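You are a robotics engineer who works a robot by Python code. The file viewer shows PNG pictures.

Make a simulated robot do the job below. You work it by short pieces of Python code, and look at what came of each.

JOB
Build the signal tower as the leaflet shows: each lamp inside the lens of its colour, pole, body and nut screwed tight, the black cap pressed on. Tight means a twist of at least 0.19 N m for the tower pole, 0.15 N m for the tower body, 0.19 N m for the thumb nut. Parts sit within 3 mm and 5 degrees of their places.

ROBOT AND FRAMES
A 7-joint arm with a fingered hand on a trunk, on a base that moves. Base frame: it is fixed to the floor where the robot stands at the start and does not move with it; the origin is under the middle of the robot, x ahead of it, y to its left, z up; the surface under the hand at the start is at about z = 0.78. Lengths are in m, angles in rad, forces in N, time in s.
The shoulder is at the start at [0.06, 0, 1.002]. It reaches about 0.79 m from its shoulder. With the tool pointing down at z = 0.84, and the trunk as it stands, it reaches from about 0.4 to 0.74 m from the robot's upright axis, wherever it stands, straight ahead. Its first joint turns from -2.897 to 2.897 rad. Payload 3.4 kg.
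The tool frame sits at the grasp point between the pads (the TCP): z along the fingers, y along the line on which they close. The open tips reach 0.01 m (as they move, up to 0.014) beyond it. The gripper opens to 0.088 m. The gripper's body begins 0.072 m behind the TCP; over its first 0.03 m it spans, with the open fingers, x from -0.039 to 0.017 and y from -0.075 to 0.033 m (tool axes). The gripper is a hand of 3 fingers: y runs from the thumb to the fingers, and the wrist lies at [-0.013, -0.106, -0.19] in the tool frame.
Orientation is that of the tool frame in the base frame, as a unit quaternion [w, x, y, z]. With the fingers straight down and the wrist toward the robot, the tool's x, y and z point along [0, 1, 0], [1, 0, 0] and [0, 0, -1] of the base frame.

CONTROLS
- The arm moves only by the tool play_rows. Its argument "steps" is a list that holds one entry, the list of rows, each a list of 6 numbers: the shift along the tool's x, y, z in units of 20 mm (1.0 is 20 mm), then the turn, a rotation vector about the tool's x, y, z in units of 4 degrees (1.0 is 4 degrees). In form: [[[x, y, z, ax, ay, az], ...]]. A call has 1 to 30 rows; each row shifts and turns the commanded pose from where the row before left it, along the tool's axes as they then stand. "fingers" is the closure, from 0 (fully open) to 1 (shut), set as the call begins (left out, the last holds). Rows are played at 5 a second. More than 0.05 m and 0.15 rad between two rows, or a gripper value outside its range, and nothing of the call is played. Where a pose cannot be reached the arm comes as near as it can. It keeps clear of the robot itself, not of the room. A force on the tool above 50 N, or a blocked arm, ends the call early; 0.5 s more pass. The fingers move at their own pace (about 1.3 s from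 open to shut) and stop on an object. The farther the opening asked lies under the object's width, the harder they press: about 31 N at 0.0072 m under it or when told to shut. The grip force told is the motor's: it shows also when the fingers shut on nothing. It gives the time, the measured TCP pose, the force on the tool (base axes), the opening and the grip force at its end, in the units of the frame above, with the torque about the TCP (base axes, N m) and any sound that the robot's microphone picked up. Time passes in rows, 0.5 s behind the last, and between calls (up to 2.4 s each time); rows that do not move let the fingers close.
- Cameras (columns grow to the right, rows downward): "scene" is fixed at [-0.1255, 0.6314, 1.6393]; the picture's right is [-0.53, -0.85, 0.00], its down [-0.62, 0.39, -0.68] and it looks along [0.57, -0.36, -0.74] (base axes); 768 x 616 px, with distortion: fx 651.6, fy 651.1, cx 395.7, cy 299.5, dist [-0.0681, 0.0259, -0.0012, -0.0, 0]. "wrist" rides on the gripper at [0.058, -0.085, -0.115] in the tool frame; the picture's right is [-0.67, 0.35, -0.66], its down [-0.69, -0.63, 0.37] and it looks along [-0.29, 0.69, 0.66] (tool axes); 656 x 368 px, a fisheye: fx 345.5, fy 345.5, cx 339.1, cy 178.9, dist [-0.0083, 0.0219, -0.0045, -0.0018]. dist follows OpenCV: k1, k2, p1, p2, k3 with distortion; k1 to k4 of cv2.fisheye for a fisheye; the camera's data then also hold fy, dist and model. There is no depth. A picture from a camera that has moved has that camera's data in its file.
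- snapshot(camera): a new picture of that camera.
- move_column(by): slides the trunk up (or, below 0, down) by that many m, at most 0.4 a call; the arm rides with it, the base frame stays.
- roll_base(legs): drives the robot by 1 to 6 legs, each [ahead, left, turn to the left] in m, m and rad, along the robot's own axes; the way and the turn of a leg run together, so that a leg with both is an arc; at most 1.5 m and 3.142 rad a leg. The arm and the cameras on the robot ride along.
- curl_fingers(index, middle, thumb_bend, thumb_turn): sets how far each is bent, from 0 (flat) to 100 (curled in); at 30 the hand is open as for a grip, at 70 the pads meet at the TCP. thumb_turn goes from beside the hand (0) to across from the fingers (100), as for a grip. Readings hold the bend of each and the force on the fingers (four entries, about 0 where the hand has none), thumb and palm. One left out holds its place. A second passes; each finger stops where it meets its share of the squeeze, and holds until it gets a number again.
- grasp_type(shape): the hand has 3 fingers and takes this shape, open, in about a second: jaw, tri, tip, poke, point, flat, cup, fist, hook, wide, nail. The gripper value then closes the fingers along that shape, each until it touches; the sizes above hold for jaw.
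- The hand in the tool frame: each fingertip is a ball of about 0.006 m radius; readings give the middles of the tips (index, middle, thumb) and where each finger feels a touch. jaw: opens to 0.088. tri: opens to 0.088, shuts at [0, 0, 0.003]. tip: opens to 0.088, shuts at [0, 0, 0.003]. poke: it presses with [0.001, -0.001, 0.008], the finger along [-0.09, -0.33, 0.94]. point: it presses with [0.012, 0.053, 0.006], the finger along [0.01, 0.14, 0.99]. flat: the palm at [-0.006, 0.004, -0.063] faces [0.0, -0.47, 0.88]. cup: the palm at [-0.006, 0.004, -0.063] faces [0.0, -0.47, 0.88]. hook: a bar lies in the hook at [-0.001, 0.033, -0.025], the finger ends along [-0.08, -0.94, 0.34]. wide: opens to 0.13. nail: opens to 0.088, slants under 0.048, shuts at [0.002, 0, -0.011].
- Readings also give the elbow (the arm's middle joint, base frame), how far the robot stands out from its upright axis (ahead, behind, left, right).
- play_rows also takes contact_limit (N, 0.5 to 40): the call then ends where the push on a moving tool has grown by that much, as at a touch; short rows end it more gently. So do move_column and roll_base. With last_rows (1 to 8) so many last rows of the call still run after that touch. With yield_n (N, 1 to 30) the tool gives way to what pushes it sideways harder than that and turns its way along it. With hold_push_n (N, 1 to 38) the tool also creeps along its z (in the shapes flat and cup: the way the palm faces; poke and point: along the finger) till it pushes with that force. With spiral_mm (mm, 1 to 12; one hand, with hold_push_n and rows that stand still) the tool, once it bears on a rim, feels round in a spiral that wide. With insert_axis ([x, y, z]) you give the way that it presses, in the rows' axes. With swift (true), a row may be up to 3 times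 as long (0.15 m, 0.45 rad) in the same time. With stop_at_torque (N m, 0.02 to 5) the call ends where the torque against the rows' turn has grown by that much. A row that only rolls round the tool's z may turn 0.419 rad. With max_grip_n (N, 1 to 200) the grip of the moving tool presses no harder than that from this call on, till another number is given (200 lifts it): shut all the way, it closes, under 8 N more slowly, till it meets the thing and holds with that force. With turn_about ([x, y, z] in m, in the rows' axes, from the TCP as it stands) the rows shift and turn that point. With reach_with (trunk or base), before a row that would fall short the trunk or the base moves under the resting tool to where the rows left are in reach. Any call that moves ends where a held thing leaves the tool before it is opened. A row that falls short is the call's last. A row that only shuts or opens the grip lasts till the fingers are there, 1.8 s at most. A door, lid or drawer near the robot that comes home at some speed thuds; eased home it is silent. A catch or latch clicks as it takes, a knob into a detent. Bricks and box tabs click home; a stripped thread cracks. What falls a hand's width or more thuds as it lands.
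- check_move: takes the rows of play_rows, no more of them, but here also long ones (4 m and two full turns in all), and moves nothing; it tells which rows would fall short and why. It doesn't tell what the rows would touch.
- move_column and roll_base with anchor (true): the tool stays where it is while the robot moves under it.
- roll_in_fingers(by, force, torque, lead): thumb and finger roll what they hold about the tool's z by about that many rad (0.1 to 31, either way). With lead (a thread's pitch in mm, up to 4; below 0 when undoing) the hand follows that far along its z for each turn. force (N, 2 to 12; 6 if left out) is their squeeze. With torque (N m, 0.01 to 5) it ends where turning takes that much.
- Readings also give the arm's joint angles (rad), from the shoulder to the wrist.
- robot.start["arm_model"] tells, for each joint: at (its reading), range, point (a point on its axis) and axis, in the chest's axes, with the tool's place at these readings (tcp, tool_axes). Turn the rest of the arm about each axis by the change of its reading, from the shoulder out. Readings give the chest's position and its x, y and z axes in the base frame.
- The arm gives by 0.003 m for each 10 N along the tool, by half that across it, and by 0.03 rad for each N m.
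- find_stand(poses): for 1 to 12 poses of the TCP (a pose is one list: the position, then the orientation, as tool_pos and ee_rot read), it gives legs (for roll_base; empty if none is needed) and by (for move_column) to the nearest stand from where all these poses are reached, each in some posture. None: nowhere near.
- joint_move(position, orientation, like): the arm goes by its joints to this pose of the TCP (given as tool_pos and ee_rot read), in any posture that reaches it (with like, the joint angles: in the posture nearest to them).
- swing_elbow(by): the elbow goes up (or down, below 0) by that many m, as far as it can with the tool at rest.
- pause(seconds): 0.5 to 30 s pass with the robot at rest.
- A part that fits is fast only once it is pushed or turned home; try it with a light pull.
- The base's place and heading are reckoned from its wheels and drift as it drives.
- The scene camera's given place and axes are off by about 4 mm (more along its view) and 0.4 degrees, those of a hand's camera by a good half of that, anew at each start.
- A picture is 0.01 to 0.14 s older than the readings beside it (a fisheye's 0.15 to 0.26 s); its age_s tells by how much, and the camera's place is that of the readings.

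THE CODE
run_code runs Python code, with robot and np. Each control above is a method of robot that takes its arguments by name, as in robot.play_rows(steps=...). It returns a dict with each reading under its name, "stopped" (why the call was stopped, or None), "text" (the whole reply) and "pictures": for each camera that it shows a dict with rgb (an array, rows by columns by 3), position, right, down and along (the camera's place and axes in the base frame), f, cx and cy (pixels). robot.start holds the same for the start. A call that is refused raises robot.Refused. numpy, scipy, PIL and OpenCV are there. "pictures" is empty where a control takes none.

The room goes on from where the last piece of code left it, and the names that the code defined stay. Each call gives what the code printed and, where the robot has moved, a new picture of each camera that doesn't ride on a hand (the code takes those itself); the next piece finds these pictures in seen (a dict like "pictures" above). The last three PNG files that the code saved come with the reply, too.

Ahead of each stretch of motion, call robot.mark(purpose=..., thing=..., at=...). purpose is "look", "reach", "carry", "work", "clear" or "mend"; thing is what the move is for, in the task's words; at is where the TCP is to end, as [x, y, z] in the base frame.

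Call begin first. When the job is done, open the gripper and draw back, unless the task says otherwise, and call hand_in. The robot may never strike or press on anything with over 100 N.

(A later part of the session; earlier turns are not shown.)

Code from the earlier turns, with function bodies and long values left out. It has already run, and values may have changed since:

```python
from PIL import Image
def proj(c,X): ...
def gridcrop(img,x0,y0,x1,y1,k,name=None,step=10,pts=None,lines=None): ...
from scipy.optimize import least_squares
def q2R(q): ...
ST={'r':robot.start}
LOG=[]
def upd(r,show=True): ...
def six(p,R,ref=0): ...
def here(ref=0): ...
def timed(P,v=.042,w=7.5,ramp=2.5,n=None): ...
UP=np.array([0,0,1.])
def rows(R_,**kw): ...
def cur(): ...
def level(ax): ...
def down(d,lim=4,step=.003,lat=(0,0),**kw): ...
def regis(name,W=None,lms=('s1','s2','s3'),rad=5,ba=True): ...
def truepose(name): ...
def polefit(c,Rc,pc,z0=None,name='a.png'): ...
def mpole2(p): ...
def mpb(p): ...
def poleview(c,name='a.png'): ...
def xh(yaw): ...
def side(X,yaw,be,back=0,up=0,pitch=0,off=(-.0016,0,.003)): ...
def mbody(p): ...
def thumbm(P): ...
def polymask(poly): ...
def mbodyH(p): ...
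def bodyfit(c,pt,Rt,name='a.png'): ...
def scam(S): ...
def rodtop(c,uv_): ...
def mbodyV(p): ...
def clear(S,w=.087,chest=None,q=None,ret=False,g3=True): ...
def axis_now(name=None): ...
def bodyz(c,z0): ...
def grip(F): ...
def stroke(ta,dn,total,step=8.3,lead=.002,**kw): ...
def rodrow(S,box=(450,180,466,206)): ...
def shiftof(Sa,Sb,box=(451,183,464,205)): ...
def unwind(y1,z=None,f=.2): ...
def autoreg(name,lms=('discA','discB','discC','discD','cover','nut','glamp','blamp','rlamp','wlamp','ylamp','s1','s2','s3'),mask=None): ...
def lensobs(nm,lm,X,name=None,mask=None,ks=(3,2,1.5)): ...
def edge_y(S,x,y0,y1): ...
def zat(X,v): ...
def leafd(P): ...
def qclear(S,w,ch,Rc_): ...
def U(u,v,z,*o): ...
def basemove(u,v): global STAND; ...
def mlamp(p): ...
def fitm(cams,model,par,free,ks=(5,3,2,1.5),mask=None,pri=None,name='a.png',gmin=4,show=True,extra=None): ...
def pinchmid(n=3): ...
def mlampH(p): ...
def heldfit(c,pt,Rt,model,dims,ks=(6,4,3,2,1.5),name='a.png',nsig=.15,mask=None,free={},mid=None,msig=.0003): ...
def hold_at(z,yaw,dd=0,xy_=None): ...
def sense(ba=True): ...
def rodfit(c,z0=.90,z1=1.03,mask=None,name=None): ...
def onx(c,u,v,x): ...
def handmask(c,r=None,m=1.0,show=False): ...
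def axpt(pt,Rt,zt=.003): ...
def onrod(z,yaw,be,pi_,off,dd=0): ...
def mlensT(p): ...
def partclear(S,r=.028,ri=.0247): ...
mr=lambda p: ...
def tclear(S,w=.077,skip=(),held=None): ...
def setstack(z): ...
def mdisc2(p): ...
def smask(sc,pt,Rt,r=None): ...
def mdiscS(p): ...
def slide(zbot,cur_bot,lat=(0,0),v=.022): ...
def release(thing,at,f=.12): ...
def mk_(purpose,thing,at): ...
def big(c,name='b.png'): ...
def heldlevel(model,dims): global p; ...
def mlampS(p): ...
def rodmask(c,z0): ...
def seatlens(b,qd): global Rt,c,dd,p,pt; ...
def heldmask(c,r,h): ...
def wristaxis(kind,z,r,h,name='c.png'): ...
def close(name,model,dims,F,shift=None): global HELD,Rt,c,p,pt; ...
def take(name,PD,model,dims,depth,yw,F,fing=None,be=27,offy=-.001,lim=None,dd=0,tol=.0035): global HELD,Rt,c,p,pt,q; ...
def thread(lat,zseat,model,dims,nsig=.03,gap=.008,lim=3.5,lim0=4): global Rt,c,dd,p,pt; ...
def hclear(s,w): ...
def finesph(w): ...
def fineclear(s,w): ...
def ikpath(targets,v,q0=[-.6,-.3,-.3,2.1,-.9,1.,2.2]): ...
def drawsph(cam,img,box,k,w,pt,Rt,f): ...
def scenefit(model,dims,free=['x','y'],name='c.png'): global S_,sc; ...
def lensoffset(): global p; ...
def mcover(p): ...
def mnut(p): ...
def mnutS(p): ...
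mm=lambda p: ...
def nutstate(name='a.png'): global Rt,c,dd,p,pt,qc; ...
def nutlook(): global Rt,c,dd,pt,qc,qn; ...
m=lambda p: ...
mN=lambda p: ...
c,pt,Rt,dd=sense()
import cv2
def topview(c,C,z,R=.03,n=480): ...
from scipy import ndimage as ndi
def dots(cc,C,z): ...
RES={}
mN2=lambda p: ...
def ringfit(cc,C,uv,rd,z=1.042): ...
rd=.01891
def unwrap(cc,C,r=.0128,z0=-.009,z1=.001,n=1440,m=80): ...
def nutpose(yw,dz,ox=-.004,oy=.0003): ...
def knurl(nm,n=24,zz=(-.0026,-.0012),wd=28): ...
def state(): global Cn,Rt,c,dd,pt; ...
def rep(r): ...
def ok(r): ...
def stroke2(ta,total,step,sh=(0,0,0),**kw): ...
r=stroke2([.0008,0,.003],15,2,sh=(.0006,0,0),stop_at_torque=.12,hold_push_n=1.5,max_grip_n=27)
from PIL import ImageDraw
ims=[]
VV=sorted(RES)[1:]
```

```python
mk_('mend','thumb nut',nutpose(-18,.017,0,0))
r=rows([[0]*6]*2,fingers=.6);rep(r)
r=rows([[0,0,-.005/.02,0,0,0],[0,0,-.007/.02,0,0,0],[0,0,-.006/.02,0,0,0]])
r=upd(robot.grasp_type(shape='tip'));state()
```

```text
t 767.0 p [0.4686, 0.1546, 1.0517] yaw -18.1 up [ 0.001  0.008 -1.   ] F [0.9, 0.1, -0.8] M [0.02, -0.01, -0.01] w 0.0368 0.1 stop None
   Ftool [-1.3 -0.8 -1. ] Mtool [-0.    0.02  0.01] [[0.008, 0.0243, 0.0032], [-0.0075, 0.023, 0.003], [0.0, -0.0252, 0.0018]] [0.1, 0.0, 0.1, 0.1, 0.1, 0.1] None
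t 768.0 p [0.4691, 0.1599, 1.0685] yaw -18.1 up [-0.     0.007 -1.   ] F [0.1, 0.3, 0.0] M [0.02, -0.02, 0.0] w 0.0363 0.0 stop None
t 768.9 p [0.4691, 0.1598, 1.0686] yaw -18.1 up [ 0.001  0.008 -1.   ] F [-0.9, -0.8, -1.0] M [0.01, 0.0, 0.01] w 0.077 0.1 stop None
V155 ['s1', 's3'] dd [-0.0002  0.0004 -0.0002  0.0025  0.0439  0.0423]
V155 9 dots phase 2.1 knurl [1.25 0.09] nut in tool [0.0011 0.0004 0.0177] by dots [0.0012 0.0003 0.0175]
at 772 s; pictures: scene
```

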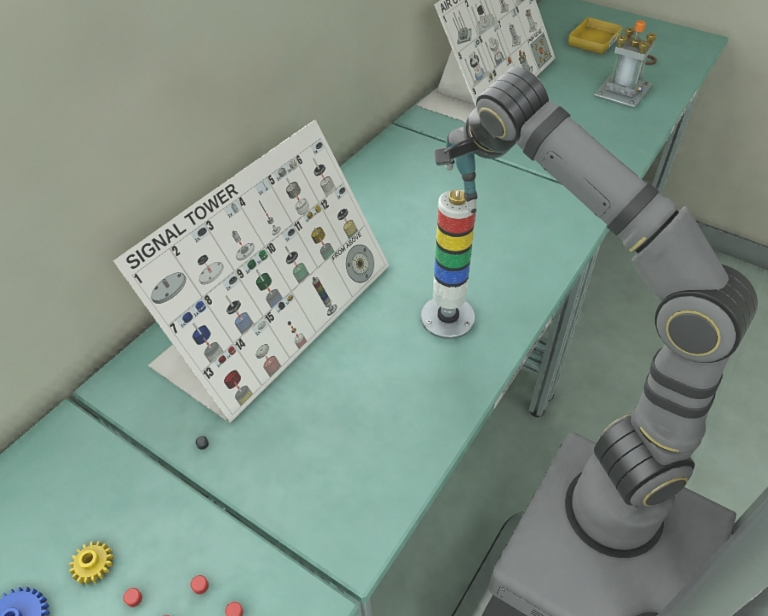

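```python
mk_('reach','thumb nut',nutpose(-18,.001,0,0))
o=Rt.T@(Cn-pt);e=o-[0,.0003,.0085]
r=rows([list(e/.02/5)+[0,0,0]]*5,fingers=.645);rep(r);state()
o=Rt.T@(Cn-pt);e=o-[0,.0003,.0009]
ft=np.array(r['fingertips'])[[0,2]];cl=np.linalg.norm(ft[:,:2]-o[:2],axis=1)-.0128-.006;print(cl,e)
if cl.min()>.0005:
    r=rows([list(e/.02*w)+[0,0,0] for w in(.3,.3,.25,.15)],fingers=.685,contact_limit=3);rep(r);state()
```

```text
t 774.6 p [0.4704, 0.1607, 1.059] yaw -18.1 up [ 0.001  0.008 -1.   ] F [0.4, 0.4, -0.5] M [-0.02, -0.01, 0.0] w 0.0308 0.1 stop None
   Ftool [0.5 0.3 0.5] Mtool [-0.02 -0.02 -0.  ] [[0.0003, 0.0205, 0.0028], [-0.0071, -0.0026, -0.0402], [0.0002, -0.0213, 0.0019]] [0.0, 0.1, 0.0, 0.0, 0.0, 0.0] None
V156 ['s1', 's3'] dd [ 0.0003  0.      0.      0.0053  0.0154 -0.0347]
V156 7 dots phase 7.7 knurl [14.51  0.07] nut in tool [-0.0004  0.0002  0.0077] by dots [-0.0035  0.0046  0.0139]
[-0.0024  0.0073] [-0.0035  0.0043  0.013 ]
at 775 s; pictures: scene
```

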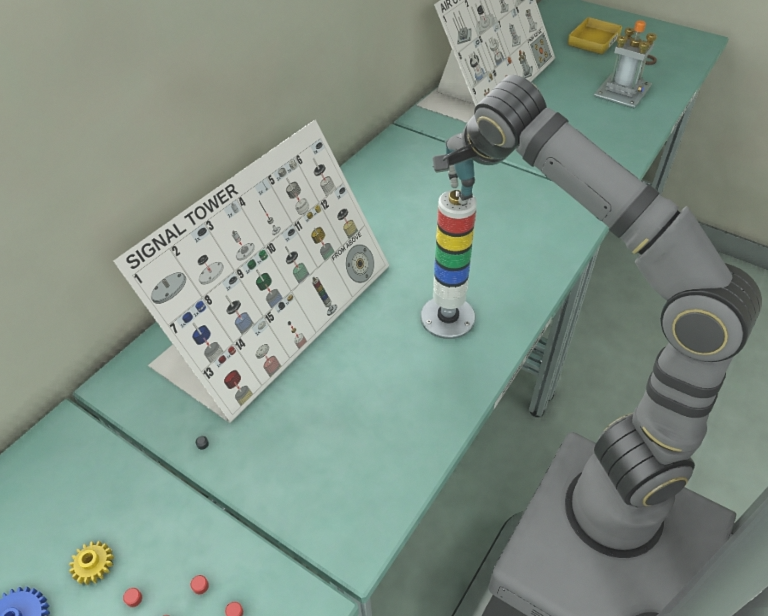

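```python
def ringfit(cc,C,uv,rd,z=1.042):
    def P(x):
        a=np.radians(np.arange(12)*30+x[2]);return proj(cc,np.c_[x[0]+rd*np.cos(a),x[1]+rd*np.sin(a),np.full(12,z)])
    best=None
    for ph in(-8,0,8):
        idx=[np.argmin(np.linalg.norm(P([C[0],C[1],ph])-u,axis=1)) for u in uv]
        s=least_squares(lambda x:(P(x)[idx]-uv).ravel(),[C[0],C[1],ph],x_scale=[.001,.001,3])
        if best is None or s.cost<best.cost:best=s
    return best.x,best.fun
state()
o=Rt.T@(Cn-pt);e=o-[0,.0003,.0009]
ft=np.array(r['fingertips'])[[0,2]];cl=np.linalg.norm(ft[:,:2]-o[:2],axis=1)-.0128-.006;print(cl,e)
if cl.min()>.0005 and abs(e[2]-.007)<.0015:
    r=rows([list(e/.02*w)+[0,0,0] for w in(.3,.3,.25,.15)],fingers=.685,contact_limit=3);rep(r);state()
```

```text
V157 ['s1', 's3'] dd [ 0.0003  0.      0.      0.005   0.0155 -0.0334]
V157 7 dots phase 0.9 knurl [14.47  0.07] nut in tool [-0.0004  0.0002  0.0077] by dots [ 0.0003 -0.0008  0.0063]
[0.0025 0.0017] [ 0.0003 -0.0011  0.0054]
at 775 s; pictures: none, as the robot has not moved
```

```python
cc,C,uv,hm=RES[ST['nm']];x,f=ringfit(cc,C,uv,rd);print(uv,f.reshape(-1,2).round(2))
_dots=dots
def dots(cc,C,z):
    uv=_dots(cc,C,z)
    while len(uv)>3:
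        x,f=ringfit(cc,C,uv,rd);e=np.linalg.norm(f.reshape(-1,2),axis=1)
        if e.max()<.35:break
        uv=np.delete(uv,e.argmax(),0)
    return uv
state();Image.fromarray(gridcrop(c['rgb'],260,190,380,310,7,None,step=20)).save('a.png')
```

```text
[[311.8411 218.7836]
 [328.3031 232.0692]
 [295.8834 216.266 ]
 [282.087  223.6311]
 [273.9403 239.7995]
 [275.2172 260.6675]
 [285.3834 279.4916]] [[ 0.69  0.83]
 [-2.15 -1.17]
 [ 0.84  0.4 ]
 [ 0.47  0.01]
 [ 0.32 -0.13]
 [-0.18 -0.09]
 [-0.25  0.21]]
V158 ['s1', 's3'] dd [ 0.0003  0.      0.      0.0049  0.0143 -0.033 ]
V158 6 dots phase 2.0 knurl [14.51  0.07] nut in tool [-0.0004  0.0002  0.0077] by dots [-0.0006  0.0005  0.0081]
at 775 s; pictures: a.png
```

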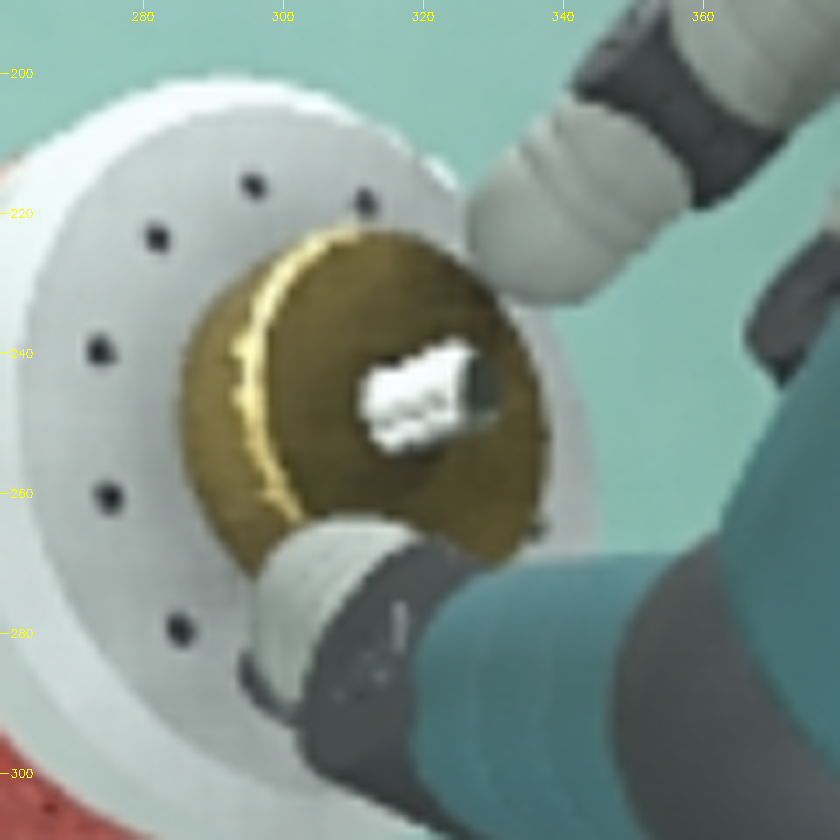

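```python
o=Rt.T@(Cn-pt);e=o-[0,.0003,.0008]
r=rows([list(e/.02*w)+[0,0,0] for w in(.3,.3,.25,.15)],fingers=.685,contact_limit=3);rep(r);state()
```

```text
t 775.9 p [0.4701, 0.1604, 1.0568] yaw -18.1 up [ 0.001  0.008 -1.   ] F [0.0, -0.5, -0.8] M [0.01, -0.01, 0.03] w 0.0273 0.0 stop stopped in row 4: the force on the tool changed by as much as was asked; the commanded pose now lies on the row's line, as far along as the tool got
   Ftool [-0.5  0.1  0.8] Mtool [-0.01  0.01 -0.03] [[-0.0003, 0.0203, 0.0043], [-0.0071, -0.0026, -0.0402], [0.0002, -0.0213, 0.0019]] [0.0, 0.0, 0.0, 0.0, 0.0, 0.0] None
V159 ['s1', 's3'] dd [ 0.0001  0.0003 -0.0001  0.0054  0.043   0.0084]
V159 6 dots phase 2.1 knurl [0.28 0.1 ] nut in tool [0.0001 0.0003 0.0058] by dots [ 0.0004 -0.0001  0.0052]
at 776 s; pictures: scene
```

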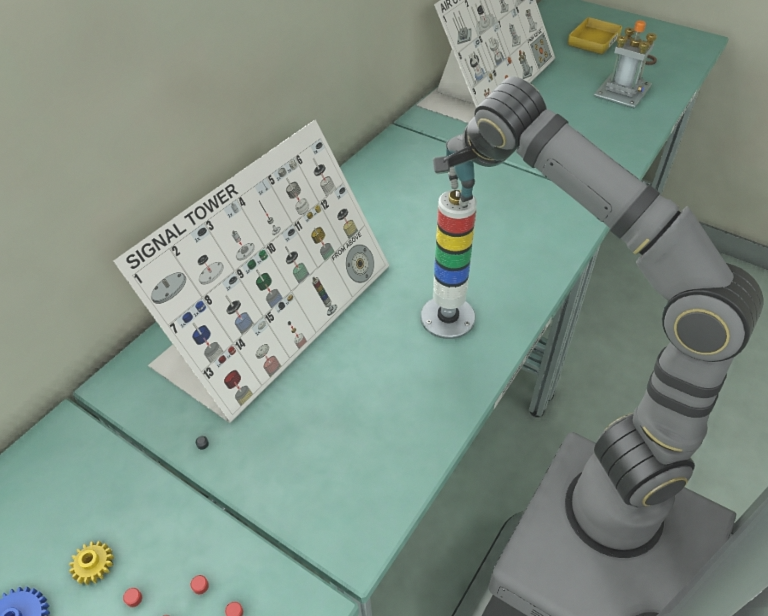

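```python
e=np.array([.0002,-.0002,.0046])
r=rows([list(e/.02*w)+[0,0,0] for w in(.45,.35,.2)]);rep(r);state()
```

```text
t 776.7 p [0.4708, 0.1613, 1.0521] yaw -18.1 up [ 0.    0.01 -1.  ] F [-0.7, 0.4, -0.3] M [0.02, -0.02, 0.01] w 0.0269 0.1 stop None
   Ftool [ 0.2 -0.8  0.3] Mtool [-0.01  0.03 -0.01] [[-0.0003, 0.0203, 0.0043], [-0.0071, -0.0026, -0.0402], [0.0002, -0.0213, 0.0019]] [0.0, 0.1, 0.0, 0.0, 0.0, 0.0] None
V160 ['s1', 's3'] dd [ 0.0002  0.0006 -0.0002  0.0145  0.0913  0.0036]
V160 5 dots phase 1.9 knurl [14.04  0.04] nut in tool [ 0.0005 -0.0012  0.0012] by dots [ 0.0001 -0.0007  0.002 ]
at 777 s; pictures: scene
```

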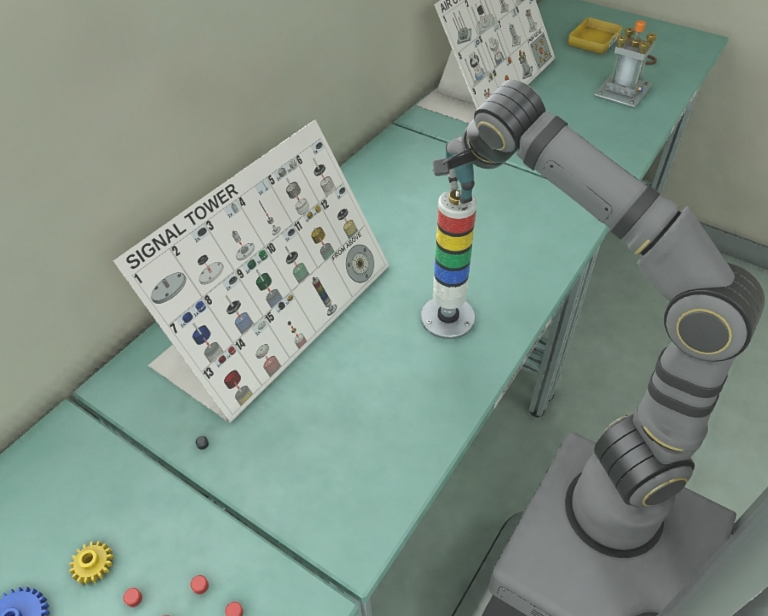

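```python
state();state()
```

```text
V161 ['s1', 's3'] dd [ 0.0002  0.0006 -0.0002  0.0141  0.0888  0.0034]
V161 5 dots phase 1.9 knurl [14.05  0.04] nut in tool [ 0.0005 -0.0013  0.0012] by dots [ 0.0001 -0.0007  0.002 ]
V162 ['s1', 's3'] dd [ 0.0002  0.0006 -0.0002  0.0136  0.0867  0.0037]
V162 5 dots phase 1.9 knurl [14.05  0.04] nut in tool [ 0.0005 -0.0013  0.0012] by dots [ 0.     -0.0006  0.0021]
at 777 s; pictures: none, as the robot has not moved
```

```python
mk_('work','thumb nut',here(0))
r=rows([[.0001/.02,-.001/.02,.0008/.02,0,0,0]]);rep(r)
def ok(r):
    ft=np.array(r['fingertips']);return np.hypot(*r.get('mean force',r['contact_force'])[:2])<2.5 and np.hypot(*r['contact_force'][:2])<3.5 and abs(ft[2,0])<.004 and abs(ft[0,0])<.004 and ft[2,1]<-.0125
r=rows([[0]*6]*3,fingers=1,max_grip_n=16);rep(r);state()
```

```text
t 777.2 p [0.4691, 0.1603, 1.0518] yaw -18.1 up [ 0.    0.01 -1.  ] F [0.4, 0.2, -0.3] M [0.02, 0.0, 0.01] w 0.0269 0.1 stop None
   Ftool [0.3 0.3 0.3] Mtool [ 0.01  0.02 -0.01] [[-0.0003, 0.0203, 0.0043], [-0.0071, -0.0026, -0.0402], [0.0002, -0.0213, 0.0019]] [0.7, 0.0, 0.0, 0.1, 0.0, 0.0] [[0.0025, 0.0188, 0.0075], None, None]
t 778.5 p [0.4696, 0.16, 1.0519] yaw -18.1 up [-0.001  0.009 -1.   ] F [2.0, -1.2, -0.5] M [-0.03, -0.02, 0.02] w 0.0194 16.1 stop None
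   Ftool [ 0.   2.  -0.5] Mtool [-0.03 -0.02 -0.02] [[0.0001, 0.017, 0.0029], [-0.0071, -0.0027, -0.0449], [-0.0004, -0.0151, 0.0019]] [17.3, 0.1, 0.1, 0.1, 14.0, 0.0] [[-0.0003, 0.0142, 0.0042], None, [-0.0001, -0.0128, 0.002]]
V163 ['s1', 's3'] dd [ 0.     -0.0003  0.0001 -0.0074 -0.0445 -0.019 ]
V163 6 dots phase 2.0 knurl [14.37  0.1 ] nut in tool [ 0.0004 -0.      0.0007] by dots [0.0003 0.     0.0008]
at 779 s; pictures: scene
```

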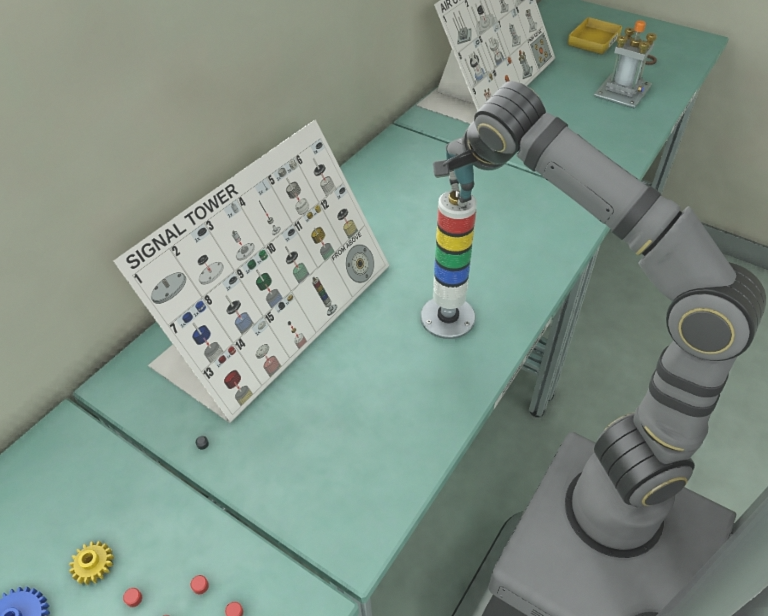

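```python
r=rows([[0,0,0,-1.1/4,0,0]],turn_about=[0,-.013,.002],max_grip_n=21);rep(r)
def okx(r):
    R_=q2R(r['ee_rot']);F=R_.T@np.array(r.get('mean force',r['contact_force']));ft=np.array(r['fingertips'])
    return abs(F[0])<2 and abs(ft[2,0])<.004 and abs(ft[0,0])<.004 and ft[2,1]<-.0125
if okx(r):
    r=rows([[0]*6],max_grip_n=26);rep(r)
if not okx(r):
    r=rows([[0]*6],max_grip_n=10);rep(r)
state()
```

```text
t 779.3 p [0.4692, 0.1599, 1.0519] yaw -18.1 up [ 0.003  0.027 -1.   ] F [2.2, -3.8, 0.9] M [-0.03, -0.03, 0.0] w 0.0182 20.5 stop None
   Ftool [-2.9  3.3 -0.8] Mtool [-0.04 -0.02 -0.  ] [[0.0006, 0.0169, 0.004], [-0.0072, -0.0016, -0.0491], [-0.0004, -0.0151, 0.0019]] [20.9, 0.1, 0.1, 0.0, 17.7, 0.0] [[0.0012, 0.0141, 0.0039], None, [0.001, -0.0108, 0.0011]]
t 780.1 p [0.4692, 0.1601, 1.052] yaw -18.1 up [-0.001  0.029 -1.   ] F [1.7, -2.4, 0.4] M [-0.02, -0.06, -0.01] w 0.0187 9.8 stop None
   Ftool [-1.3  3.  -0.5] Mtool [-0.06 -0.    0.01] [[0.0006, 0.0169, 0.004], [-0.0072, -0.0016, -0.0491], [0.0, -0.0166, 0.0015]] [11.4, 0.0, 0.0, 0.0, 7.8, 0.1] [[0.0008, 0.0145, 0.0045], None, [0.0012, -0.0121, 0.0019]]
V164 ['s1', 's3'] dd [-0.     -0.0007  0.0003 -0.0154 -0.0878 -0.0336]
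V164 5 dots phase 2.1 knurl [13.01  0.06] nut in tool [ 0.0003 -0.0001  0.0001] by dots [0.0001 0.0002 0.0006]
at 780 s; pictures: scene
```

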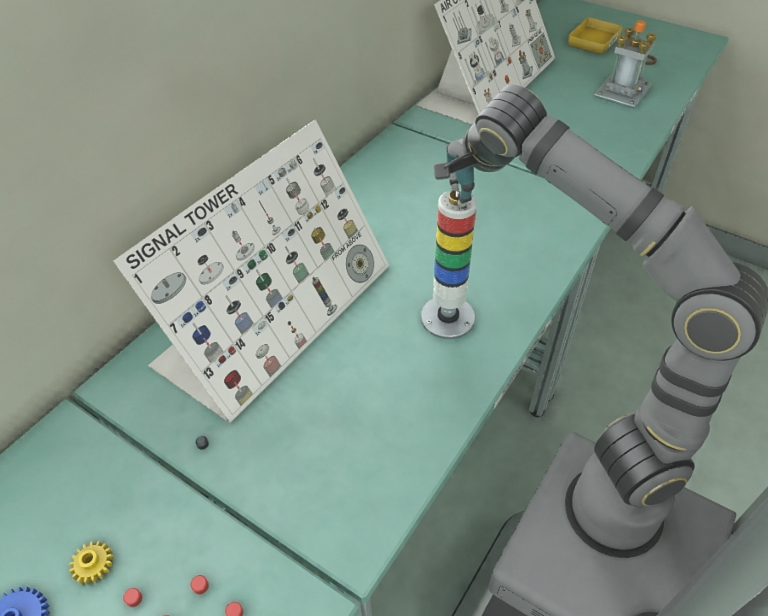

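```python
r=rows([[-.0009/.02,.0015/.02,0,0,0,0],[0]*6,[0]*6],max_grip_n=20);rep(r)
if okx(r):
    r=rows([[0]*6]*2,max_grip_n=26);rep(r)
    if not okx(r):
        r=rows([[0]*6],max_grip_n=12);rep(r)
state()
```

```text
t 780.9 p [0.4687, 0.1598, 1.0527] yaw -18.1 up [ 0.     0.027 -1.   ] F [0.6, -1.4, 0.4] M [0.02, 0.02, -0.04] w 0.0178 19.9 stop None
   Ftool [-1.   1.  -0.6] Mtool [0.03 0.01 0.04] [[0.0003, 0.0167, 0.0041], [-0.0072, -0.0016, -0.0491], [-0.0006, -0.0147, 0.0013]] [20.0, 0.0, 0.0, 0.0, 19.1, 0.0] [[0.0008, 0.0141, 0.0042], None, [0.0014, -0.0122, 0.0017]]
t 781.4 p [0.4687, 0.1599, 1.0527] yaw -18.0 up [ 0.     0.027 -1.   ] F [1.7, -1.0, -0.2] M [-0.02, -0.01, 0.06] w 0.0169 25.9 stop None
   Ftool [-1.   0.9 -0.3] Mtool [-0.02 -0.01 -0.06] [[0.0002, 0.0156, 0.0031], [-0.0072, -0.0016, -0.0491], [-0.0006, -0.0147, 0.0013]] [24.5, 0.1, 0.0, 0.1, 24.4, 0.0] [[-0.0009, 0.0141, 0.0043], None, [0.0008, -0.0121, 0.0023]]
V165 ['s1', 's3'] dd [-0.0002 -0.0001 -0.     -0.0055 -0.0176  0.0203]
V165 5 dots phase 2.3 knurl [14.98  0.09] nut in tool [0.0012 0.0002 0.0012] by dots [ 0.0014 -0.0001  0.0008]
at 781 s; pictures: scene
```

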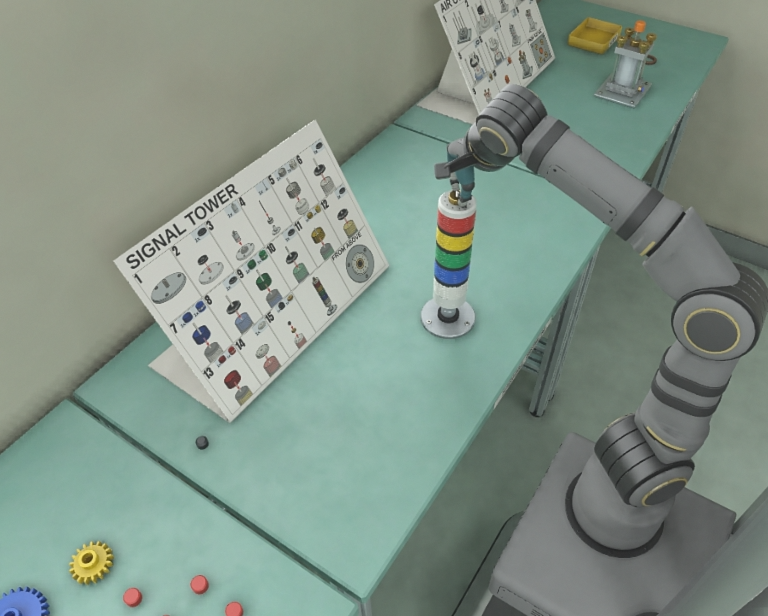

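```python
r=stroke2([.0005,0,.003],8,1.3,sh=(.0007,0,0),stop_at_torque=.22,max_grip_n=28);rep(r)
state()
```

```text
t 783.4 p [0.4703, 0.1602, 1.0524] yaw -25.3 up [ 0.006  0.025 -1.   ] F [0.2, -3.2, -0.5] M [-0.01, -0.03, 0.08] w 0.016 28.4 stop None
   Ftool [-2.8  1.5  0.5] Mtool [-0.03  0.01 -0.08] [[0.0002, 0.0156, 0.0031], [-0.0072, -0.0016, -0.0491], [-0.0018, -0.0145, 0.0021]] [27.7, 0.1, 0.1, 0.1, 27.1, 0.0] [[0.0007, 0.0139, 0.0028], None, [-0.0005, -0.0116, 0.0022]]
V166 ['s1', 's3'] dd [ 0.0003  0.0001  0.      0.01    0.0284 -0.023 ]
V166 5 dots phase 0.9 knurl [10.71  0.03] nut in tool [ 0.0007 -0.0004  0.0005] by dots [ 0.0007 -0.0005  0.0003]
at 785 s; pictures: scene
```

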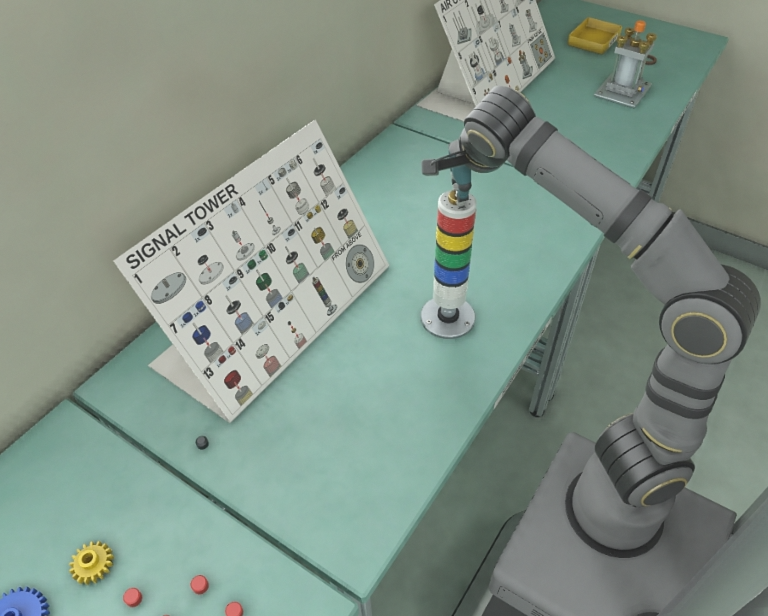

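```python
def rect(nm,z1=.024,z0=-.045,w=.03,ppm=11):
    cc,C=RES[nm][:2];v=C-cc['position'];e=np.r_[v[:2],0];e/=np.linalg.norm(e);s_=np.cross(e,UP)
    nx=int(2*w*1e3*ppm);nz=int((z1-z0)*1e3*ppm);A_,Z=np.meshgrid(np.linspace(-w,w,nx),np.linspace(z1,z0,nz))
    P=C+A_.ravel()[:,None]*s_+Z.ravel()[:,None]*UP
    uv=np.asarray(proj(cc,P)).reshape(nz,nx,2).astype(np.float32);return cv2.remap(np.ascontiguousarray(cc['rgb']),uv[...,0],uv[...,1],cv2.INTER_CUBIC)
for nm in ['V129','V130','V131','V132','V136','V137','V138','V154','V156','V159','V160','V163','V164','V165','V166']:
    im=rect(nm).astype(float);G=im.mean(2);cc,C=RES[nm][:2];v=C-cc['position'];k=-v[2]/np.linalg.norm(v[:2])
    col=G[:,330-14:330+2].mean(1);zz=np.linspace(24,-45,len(col))
    def edge(za,zb,sg,col=col):
        m=(zz<za)&(zz>zb);g=np.gradient(ndi.gaussian_filter1d(col,2))*sg;g=np.where(m,np.clip(g,0,None),0);i=g.argmax();w=g[i-7:i+8]**2;return (w*zz[i-7:i+8]).sum()/w.sum()
    print(nm,'k %.3f'%k,'rod top near edge %.2f'%(edge(8,1,1)+2.4*k),'chamfer %.2f'%(edge(-11,-18,1)+11.8*k),'bottom %.2f'%(edge(-21,-29,1)+12.8*k))
Image.fromarray(np.hstack([rect(n)[:,130:530] for n in ['V131','V136','V160','V166']])).save('a.png')
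```

```text
V129 k 1.082 rod top near edge 7.53 chamfer -2.26 bottom -11.78
V130 k 1.096 rod top near edge 8.38 chamfer -2.30 bottom -12.01
V131 k 1.092 rod top near edge 8.01 chamfer -2.16 bottom -12.17
V132 k 1.141 rod top near edge 8.22 chamfer -2.31 bottom -12.13
V136 k 1.071 rod top near edge 8.26 chamfer -1.75 bottom -11.57
V137 k 1.081 rod top near edge 8.25 chamfer -1.58 bottom -11.42
V138 k 1.090 rod top near edge 8.55 chamfer -2.09 bottom -11.66
V154 k 1.116 rod top near edge 7.99 chamfer -2.27 bottom -12.04
V156 k 1.144 rod top near edge 7.60 chamfer -2.26 bottom -11.82
V159 k 1.126 rod top near edge 8.14 chamfer -2.19 bottom -12.09
V160 k 1.096 rod top near edge 8.01 chamfer -2.03 bottom -11.91
V163 k 1.081 rod top near edge 7.78 chamfer -2.18 bottom -11.79
V164 k 1.045 rod top near edge 8.08 chamfer -1.98 bottom -11.75
V165 k 1.058 rod top near edge 8.41 chamfer -2.14 bottom -12.06
V166 k 1.062 rod top near edge 8.03 chamfer -2.11 bottom -11.84
at 785 s; pictures: a.png
```

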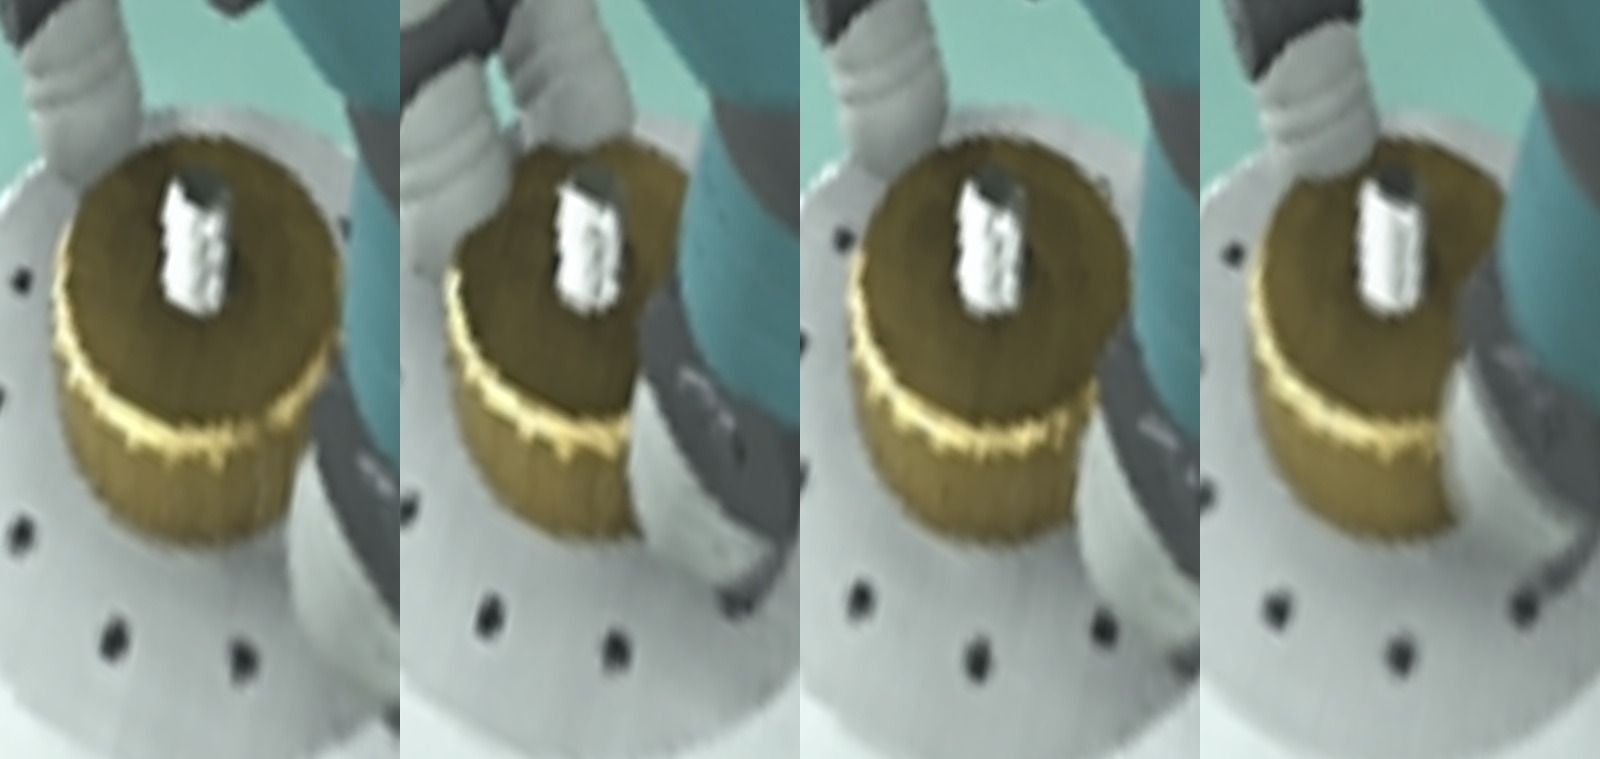

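```python
def strips(names,a0=75,a1=150,name='a.png'):
    ims=[]
    for nm in names:
        cc,C=RES[nm][:2];U_=unwrap(cc,C,z0=-.009,z1=.001,m=50)[:,a0*4:a1*4].astype(float)
        U_=np.clip((U_/255)**.6*300-40,0,255).astype(np.uint8)
        im=Image.fromarray(cv2.resize(U_,((a1-a0)*16,130),interpolation=cv2.INTER_CUBIC));d=ImageDraw.Draw(im)
        for a in range(a0,a1,5):d.line([((a-a0)*16,0),((a-a0)*16,8 if a%15 else 20)],fill=(255,0,0))
        d.text((2,22),nm,fill=(255,0,0));ims.append(np.array(im));ims.append(np.zeros((3,(a1-a0)*16,3),np.uint8))
    Image.fromarray(np.vstack(ims)).save(name)
strips(['V155','V159','V160','V163','V164','V165','V166'])
```

```text
at 785 s; pictures: a.png
```

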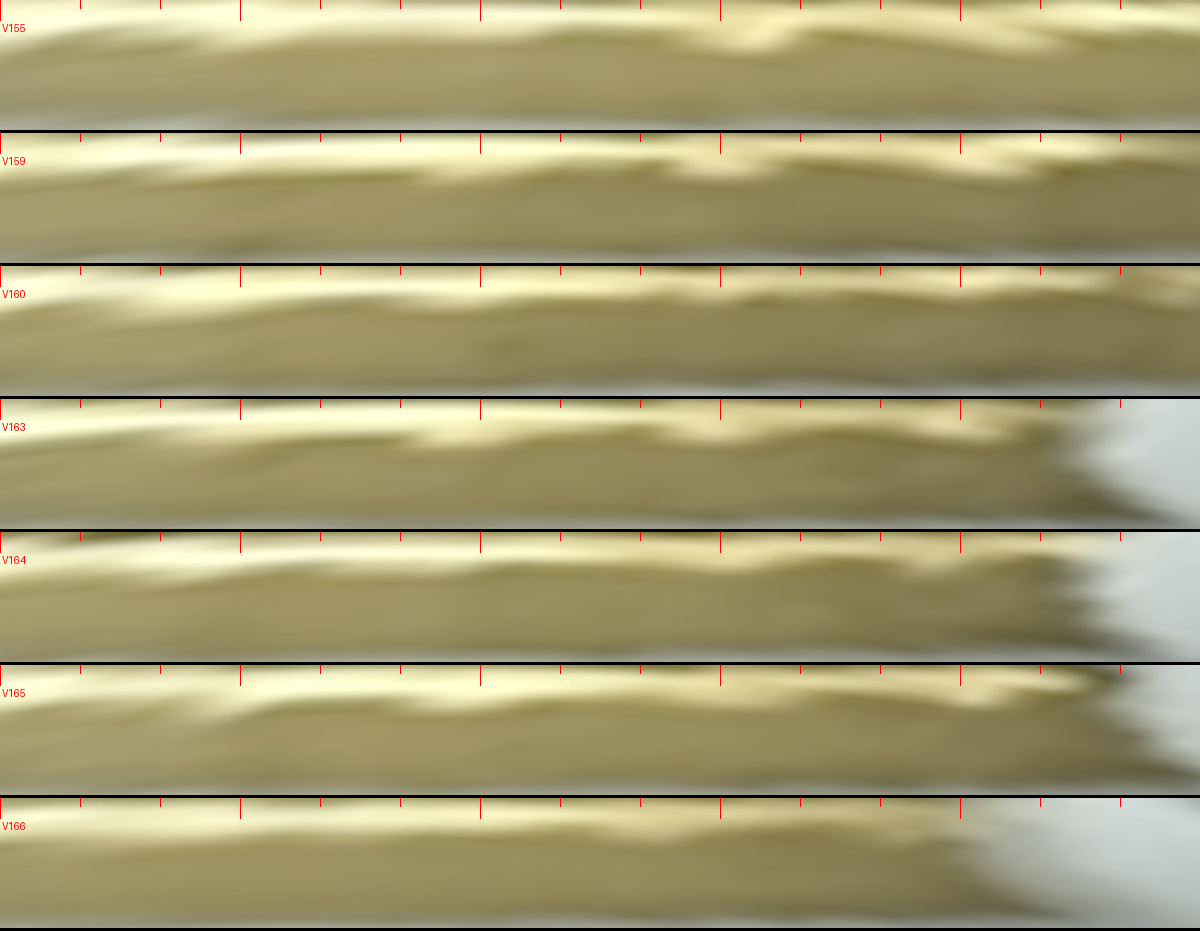

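```python
r=upd(robot.pause(seconds=.5));rep(r);state()
strips(['V159','V163','V165','V166',ST['nm']])
```

```text
t 785.7 p [0.4694, 0.1595, 1.0518] yaw -25.5 up [ 0.005  0.027 -1.   ] F [-1.6, -3.3, -0.2] M [0.0, 0.01, 0.15] w 0.0161 28.2 stop None
   Ftool [-3.7 -0.7  0.1] Mtool [ 0.01 -0.   -0.15] [[0.0, 0.0158, 0.0037], [-0.0072, -0.0016, -0.0491], [0.0001, -0.0148, 0.0022]] [26.6, 0.0, 0.1, 0.0, 28.2, 0.0] [[-0.0007, 0.0142, 0.0026], None, [0.0005, -0.0119, 0.0021]]
V167 ['s1', 's3'] dd [ 0.0001  0.0001 -0.      0.0049  0.0176 -0.0114]
V167 5 dots phase 0.2 knurl [7.73 0.05] nut in tool [ 0.0012 -0.0008  0.0002] by dots [ 0.001  -0.0005  0.0007]
at 786 s; pictures: scene, a.png
```

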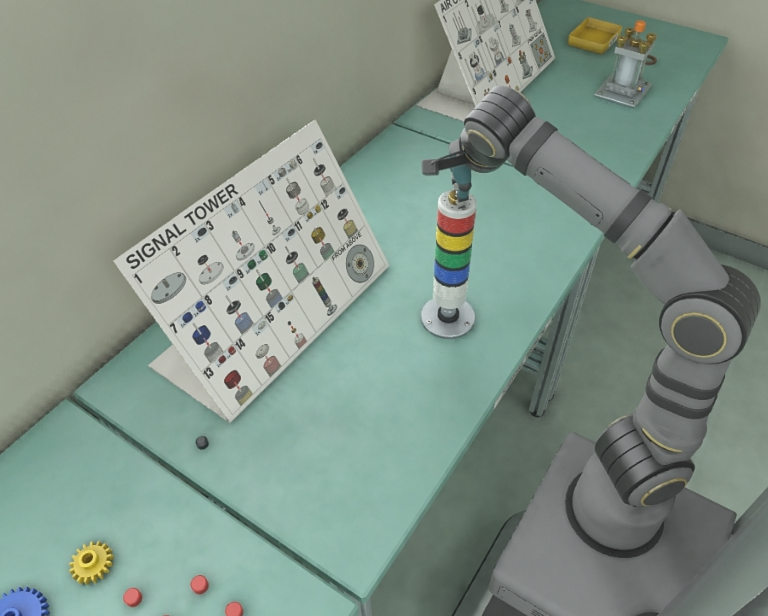

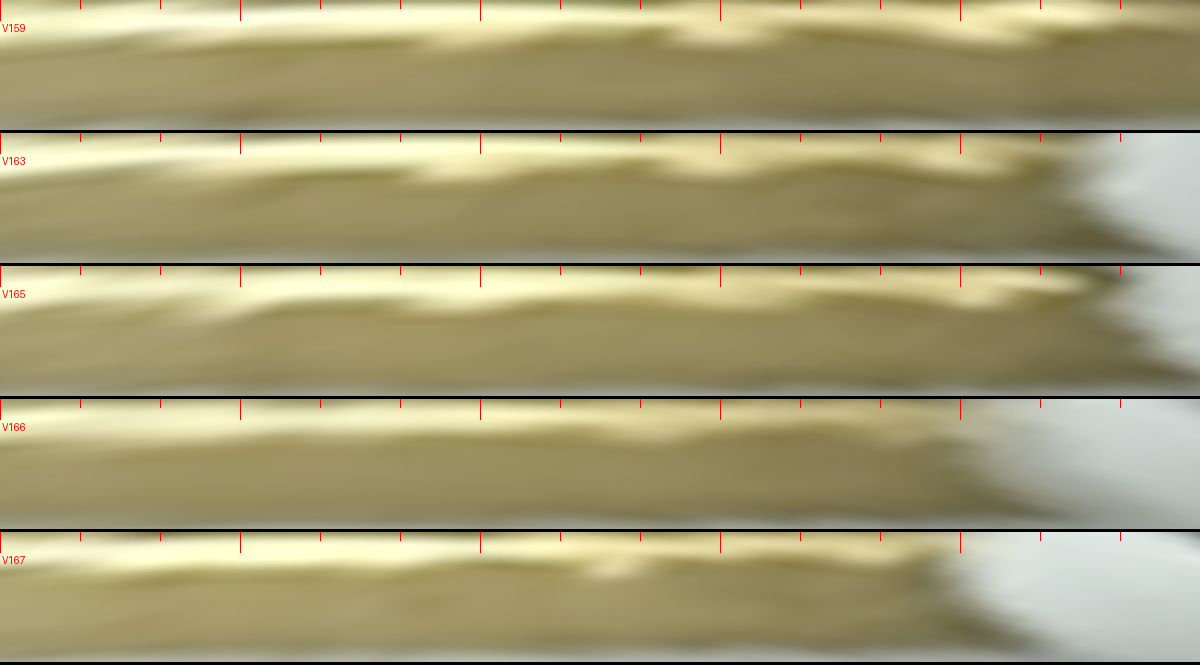

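```python
r=stroke2([.0008,-.0003,.003],14,1.6,stop_at_torque=.14);rep(r)
r=upd(robot.pause(seconds=.5));rep(r);state()
```

```text
t 788.5 p [0.4704, 0.1603, 1.0522] yaw -39.7 up [ 0.003  0.03  -1.   ] F [0.4, 0.4, 0.3] M [0.05, 0.0, 0.12] w 0.0159 28.1 stop None
   Ftool [ 0.6  0.1 -0.3] Mtool [ 0.03  0.04 -0.12] [[0.0, 0.0158, 0.0037], [-0.0072, -0.0016, -0.0491], [-0.0012, -0.0157, 0.0018]] [28.6, 0.1, 0.0, 0.0, 28.0, 0.0] [[0.0, 0.014, 0.0032], None, [-0.0006, -0.0122, 0.0034]]
t 789.0 p [0.4703, 0.1603, 1.0522] yaw -39.7 up [ 0.003  0.03  -1.   ] F [1.3, -1.5, 0.2] M [0.03, 0.01, 0.18] w 0.0159 28.3 stop None
   Ftool [0.  0.7 0.2] Mtool [ 0.03  0.02 -0.18] [[0.0, 0.0158, 0.0037], [-0.0072, -0.0016, -0.0491], [-0.0012, -0.0157, 0.0018]] [28.6, 0.0, 0.0, 0.1, 27.8, 0.0] [[0.0001, 0.0142, 0.0027], None, [-0.0013, -0.0116, 0.0016]]
V168 ['s1', 's3'] dd [ 0.0003 -0.0003  0.0002  0.0071 -0.0168 -0.0602]
V168 5 dots phase -2.8 knurl [1.41 0.09] nut in tool [-0.0001 -0.0001  0.0007] by dots [-0.     -0.0001  0.0007]
at 789 s; pictures: scene
```

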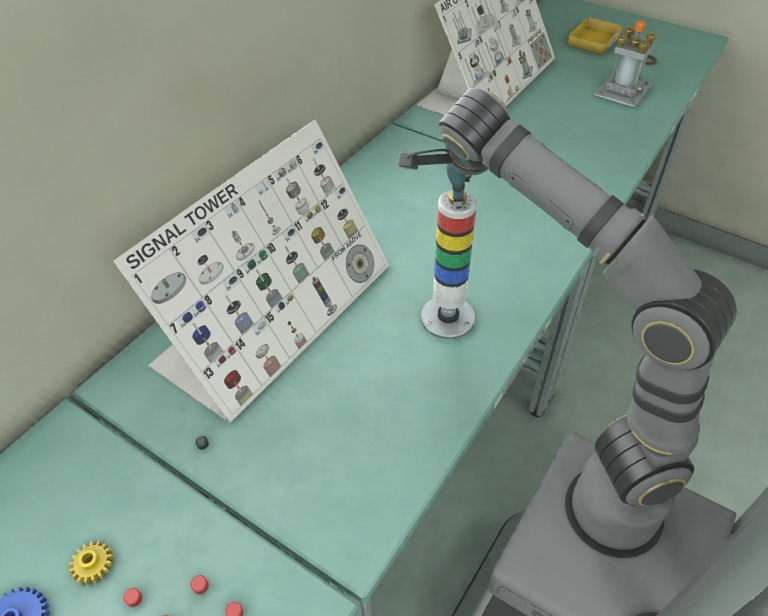

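```python
strips(['V163','V165','V167','V168','V130','V132','V137','V138'],a0=55,a1=135)
Image.fromarray(gridcrop(c['rgb'],260,190,380,310,7,None,step=20)).save('b.png')
for r_ in LOG:
    if 60<r_['time_s']<110 or 270<r_['time_s']<297:
        s=six(np.array(r_['tool_pos']),q2R(r_['ee_rot']),0)
        print(r_['time_s'],s.round(4)[:5],r_['shape'],r_['grip_force'],r_['contact_force'],r_['moment'],r_.get('strokes'),r_.get('fingers rolled'),(r_['stopped'] or '')[:60])
```

```text
73.7 [ 0.4741  0.161   0.8266 64.93    0.    ] tip 0.0 [0.7, 0.6, -0.9] [0.01, -0.01, -0.02] 14 9.372 
98.1 [ 0.4733  0.162   0.8241 64.93    0.    ] tip 0.0 [0.0, 0.1, 0.1] [-0.01, -0.01, 0.01] 11 7.906 the twist at the wrist rose to the torque asked for
100.5 [  0.4733   0.1625   0.8231 115.2937   0.1118] tip 0.1 [0.2, 0.6, 0.8] [-0.01, 0.01, 0.03] None None 
102.0 [  0.4733   0.1624   0.8228 115.0699   0.2238] tip 31.0 [0.5, 0.5, -0.5] [0.02, 0.05, -0.01] None None 
105.4 [ 0.4706  0.1629  0.824  88.9682  0.5739] tip 30.9 [-0.9, 0.9, 0.9] [0.03, 0.04, 0.23] None None stopped in row 10: the torque grew by the amount asked; the 
106.9 [ 0.4708  0.1629  0.8239 84.8413  0.5775] tip 30.8 [1.1, 0.9, 1.0] [0.05, 0.04, 0.34] None None stopped in row 4: the torque grew by the amount asked; the c
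271.8 [ 0.474   0.1626  0.8487 79.95   25.9529] jaw 0.1 [0.6, 0.7, 0.7] [-0.01, 0.01, -0.01] None None 
273.3 [ 0.4743  0.1627  0.8488 79.95   25.9529] jaw 13.5 [0.1, 0.7, 0.2] [0.0, 0.01, -0.02] None None 
279.7 [   0.4714    0.163     0.8471 -119.6958   26.2349] jaw 14.1 [-2.6, 0.4, 3.2] [-0.09, 0.02, 0.03] None None 
284.9 [ 0.4741  0.1633  0.8501 79.5578 26.5724] jaw 0.0 [-0.5, -0.1, -0.3] [0.02, -0.01, 0.02] None None 
286.4 [ 0.474   0.1632  0.8498 79.5578 26.5724] jaw 13.8 [0.5, 1.4, 0.5] [-0.01, -0.02, 0.07] None None 
291.1 [  0.4716   0.1613   0.8476 -45.0591  26.9363] jaw 14.3 [0.2, -1.0, -0.1] [-0.05, -0.04, -0.02] None None stopped in row 21: the torque grew by the amount asked; the 
292.4 [  0.4715   0.1617   0.8475 -49.8188  27.1351] jaw 14.2 [-0.5, 0.0, 1.3] [-0.02, 0.0, 0.11] None None stopped in row 5: the torque grew by the amount asked; the c
293.9 [  0.4716   0.1617   0.8475 -51.8924  27.1077] jaw 14.5 [2.5, -0.3, 0.3] [-0.01, 0.03, 0.25] None None
at 789 s; pictures: a.png, b.png
```

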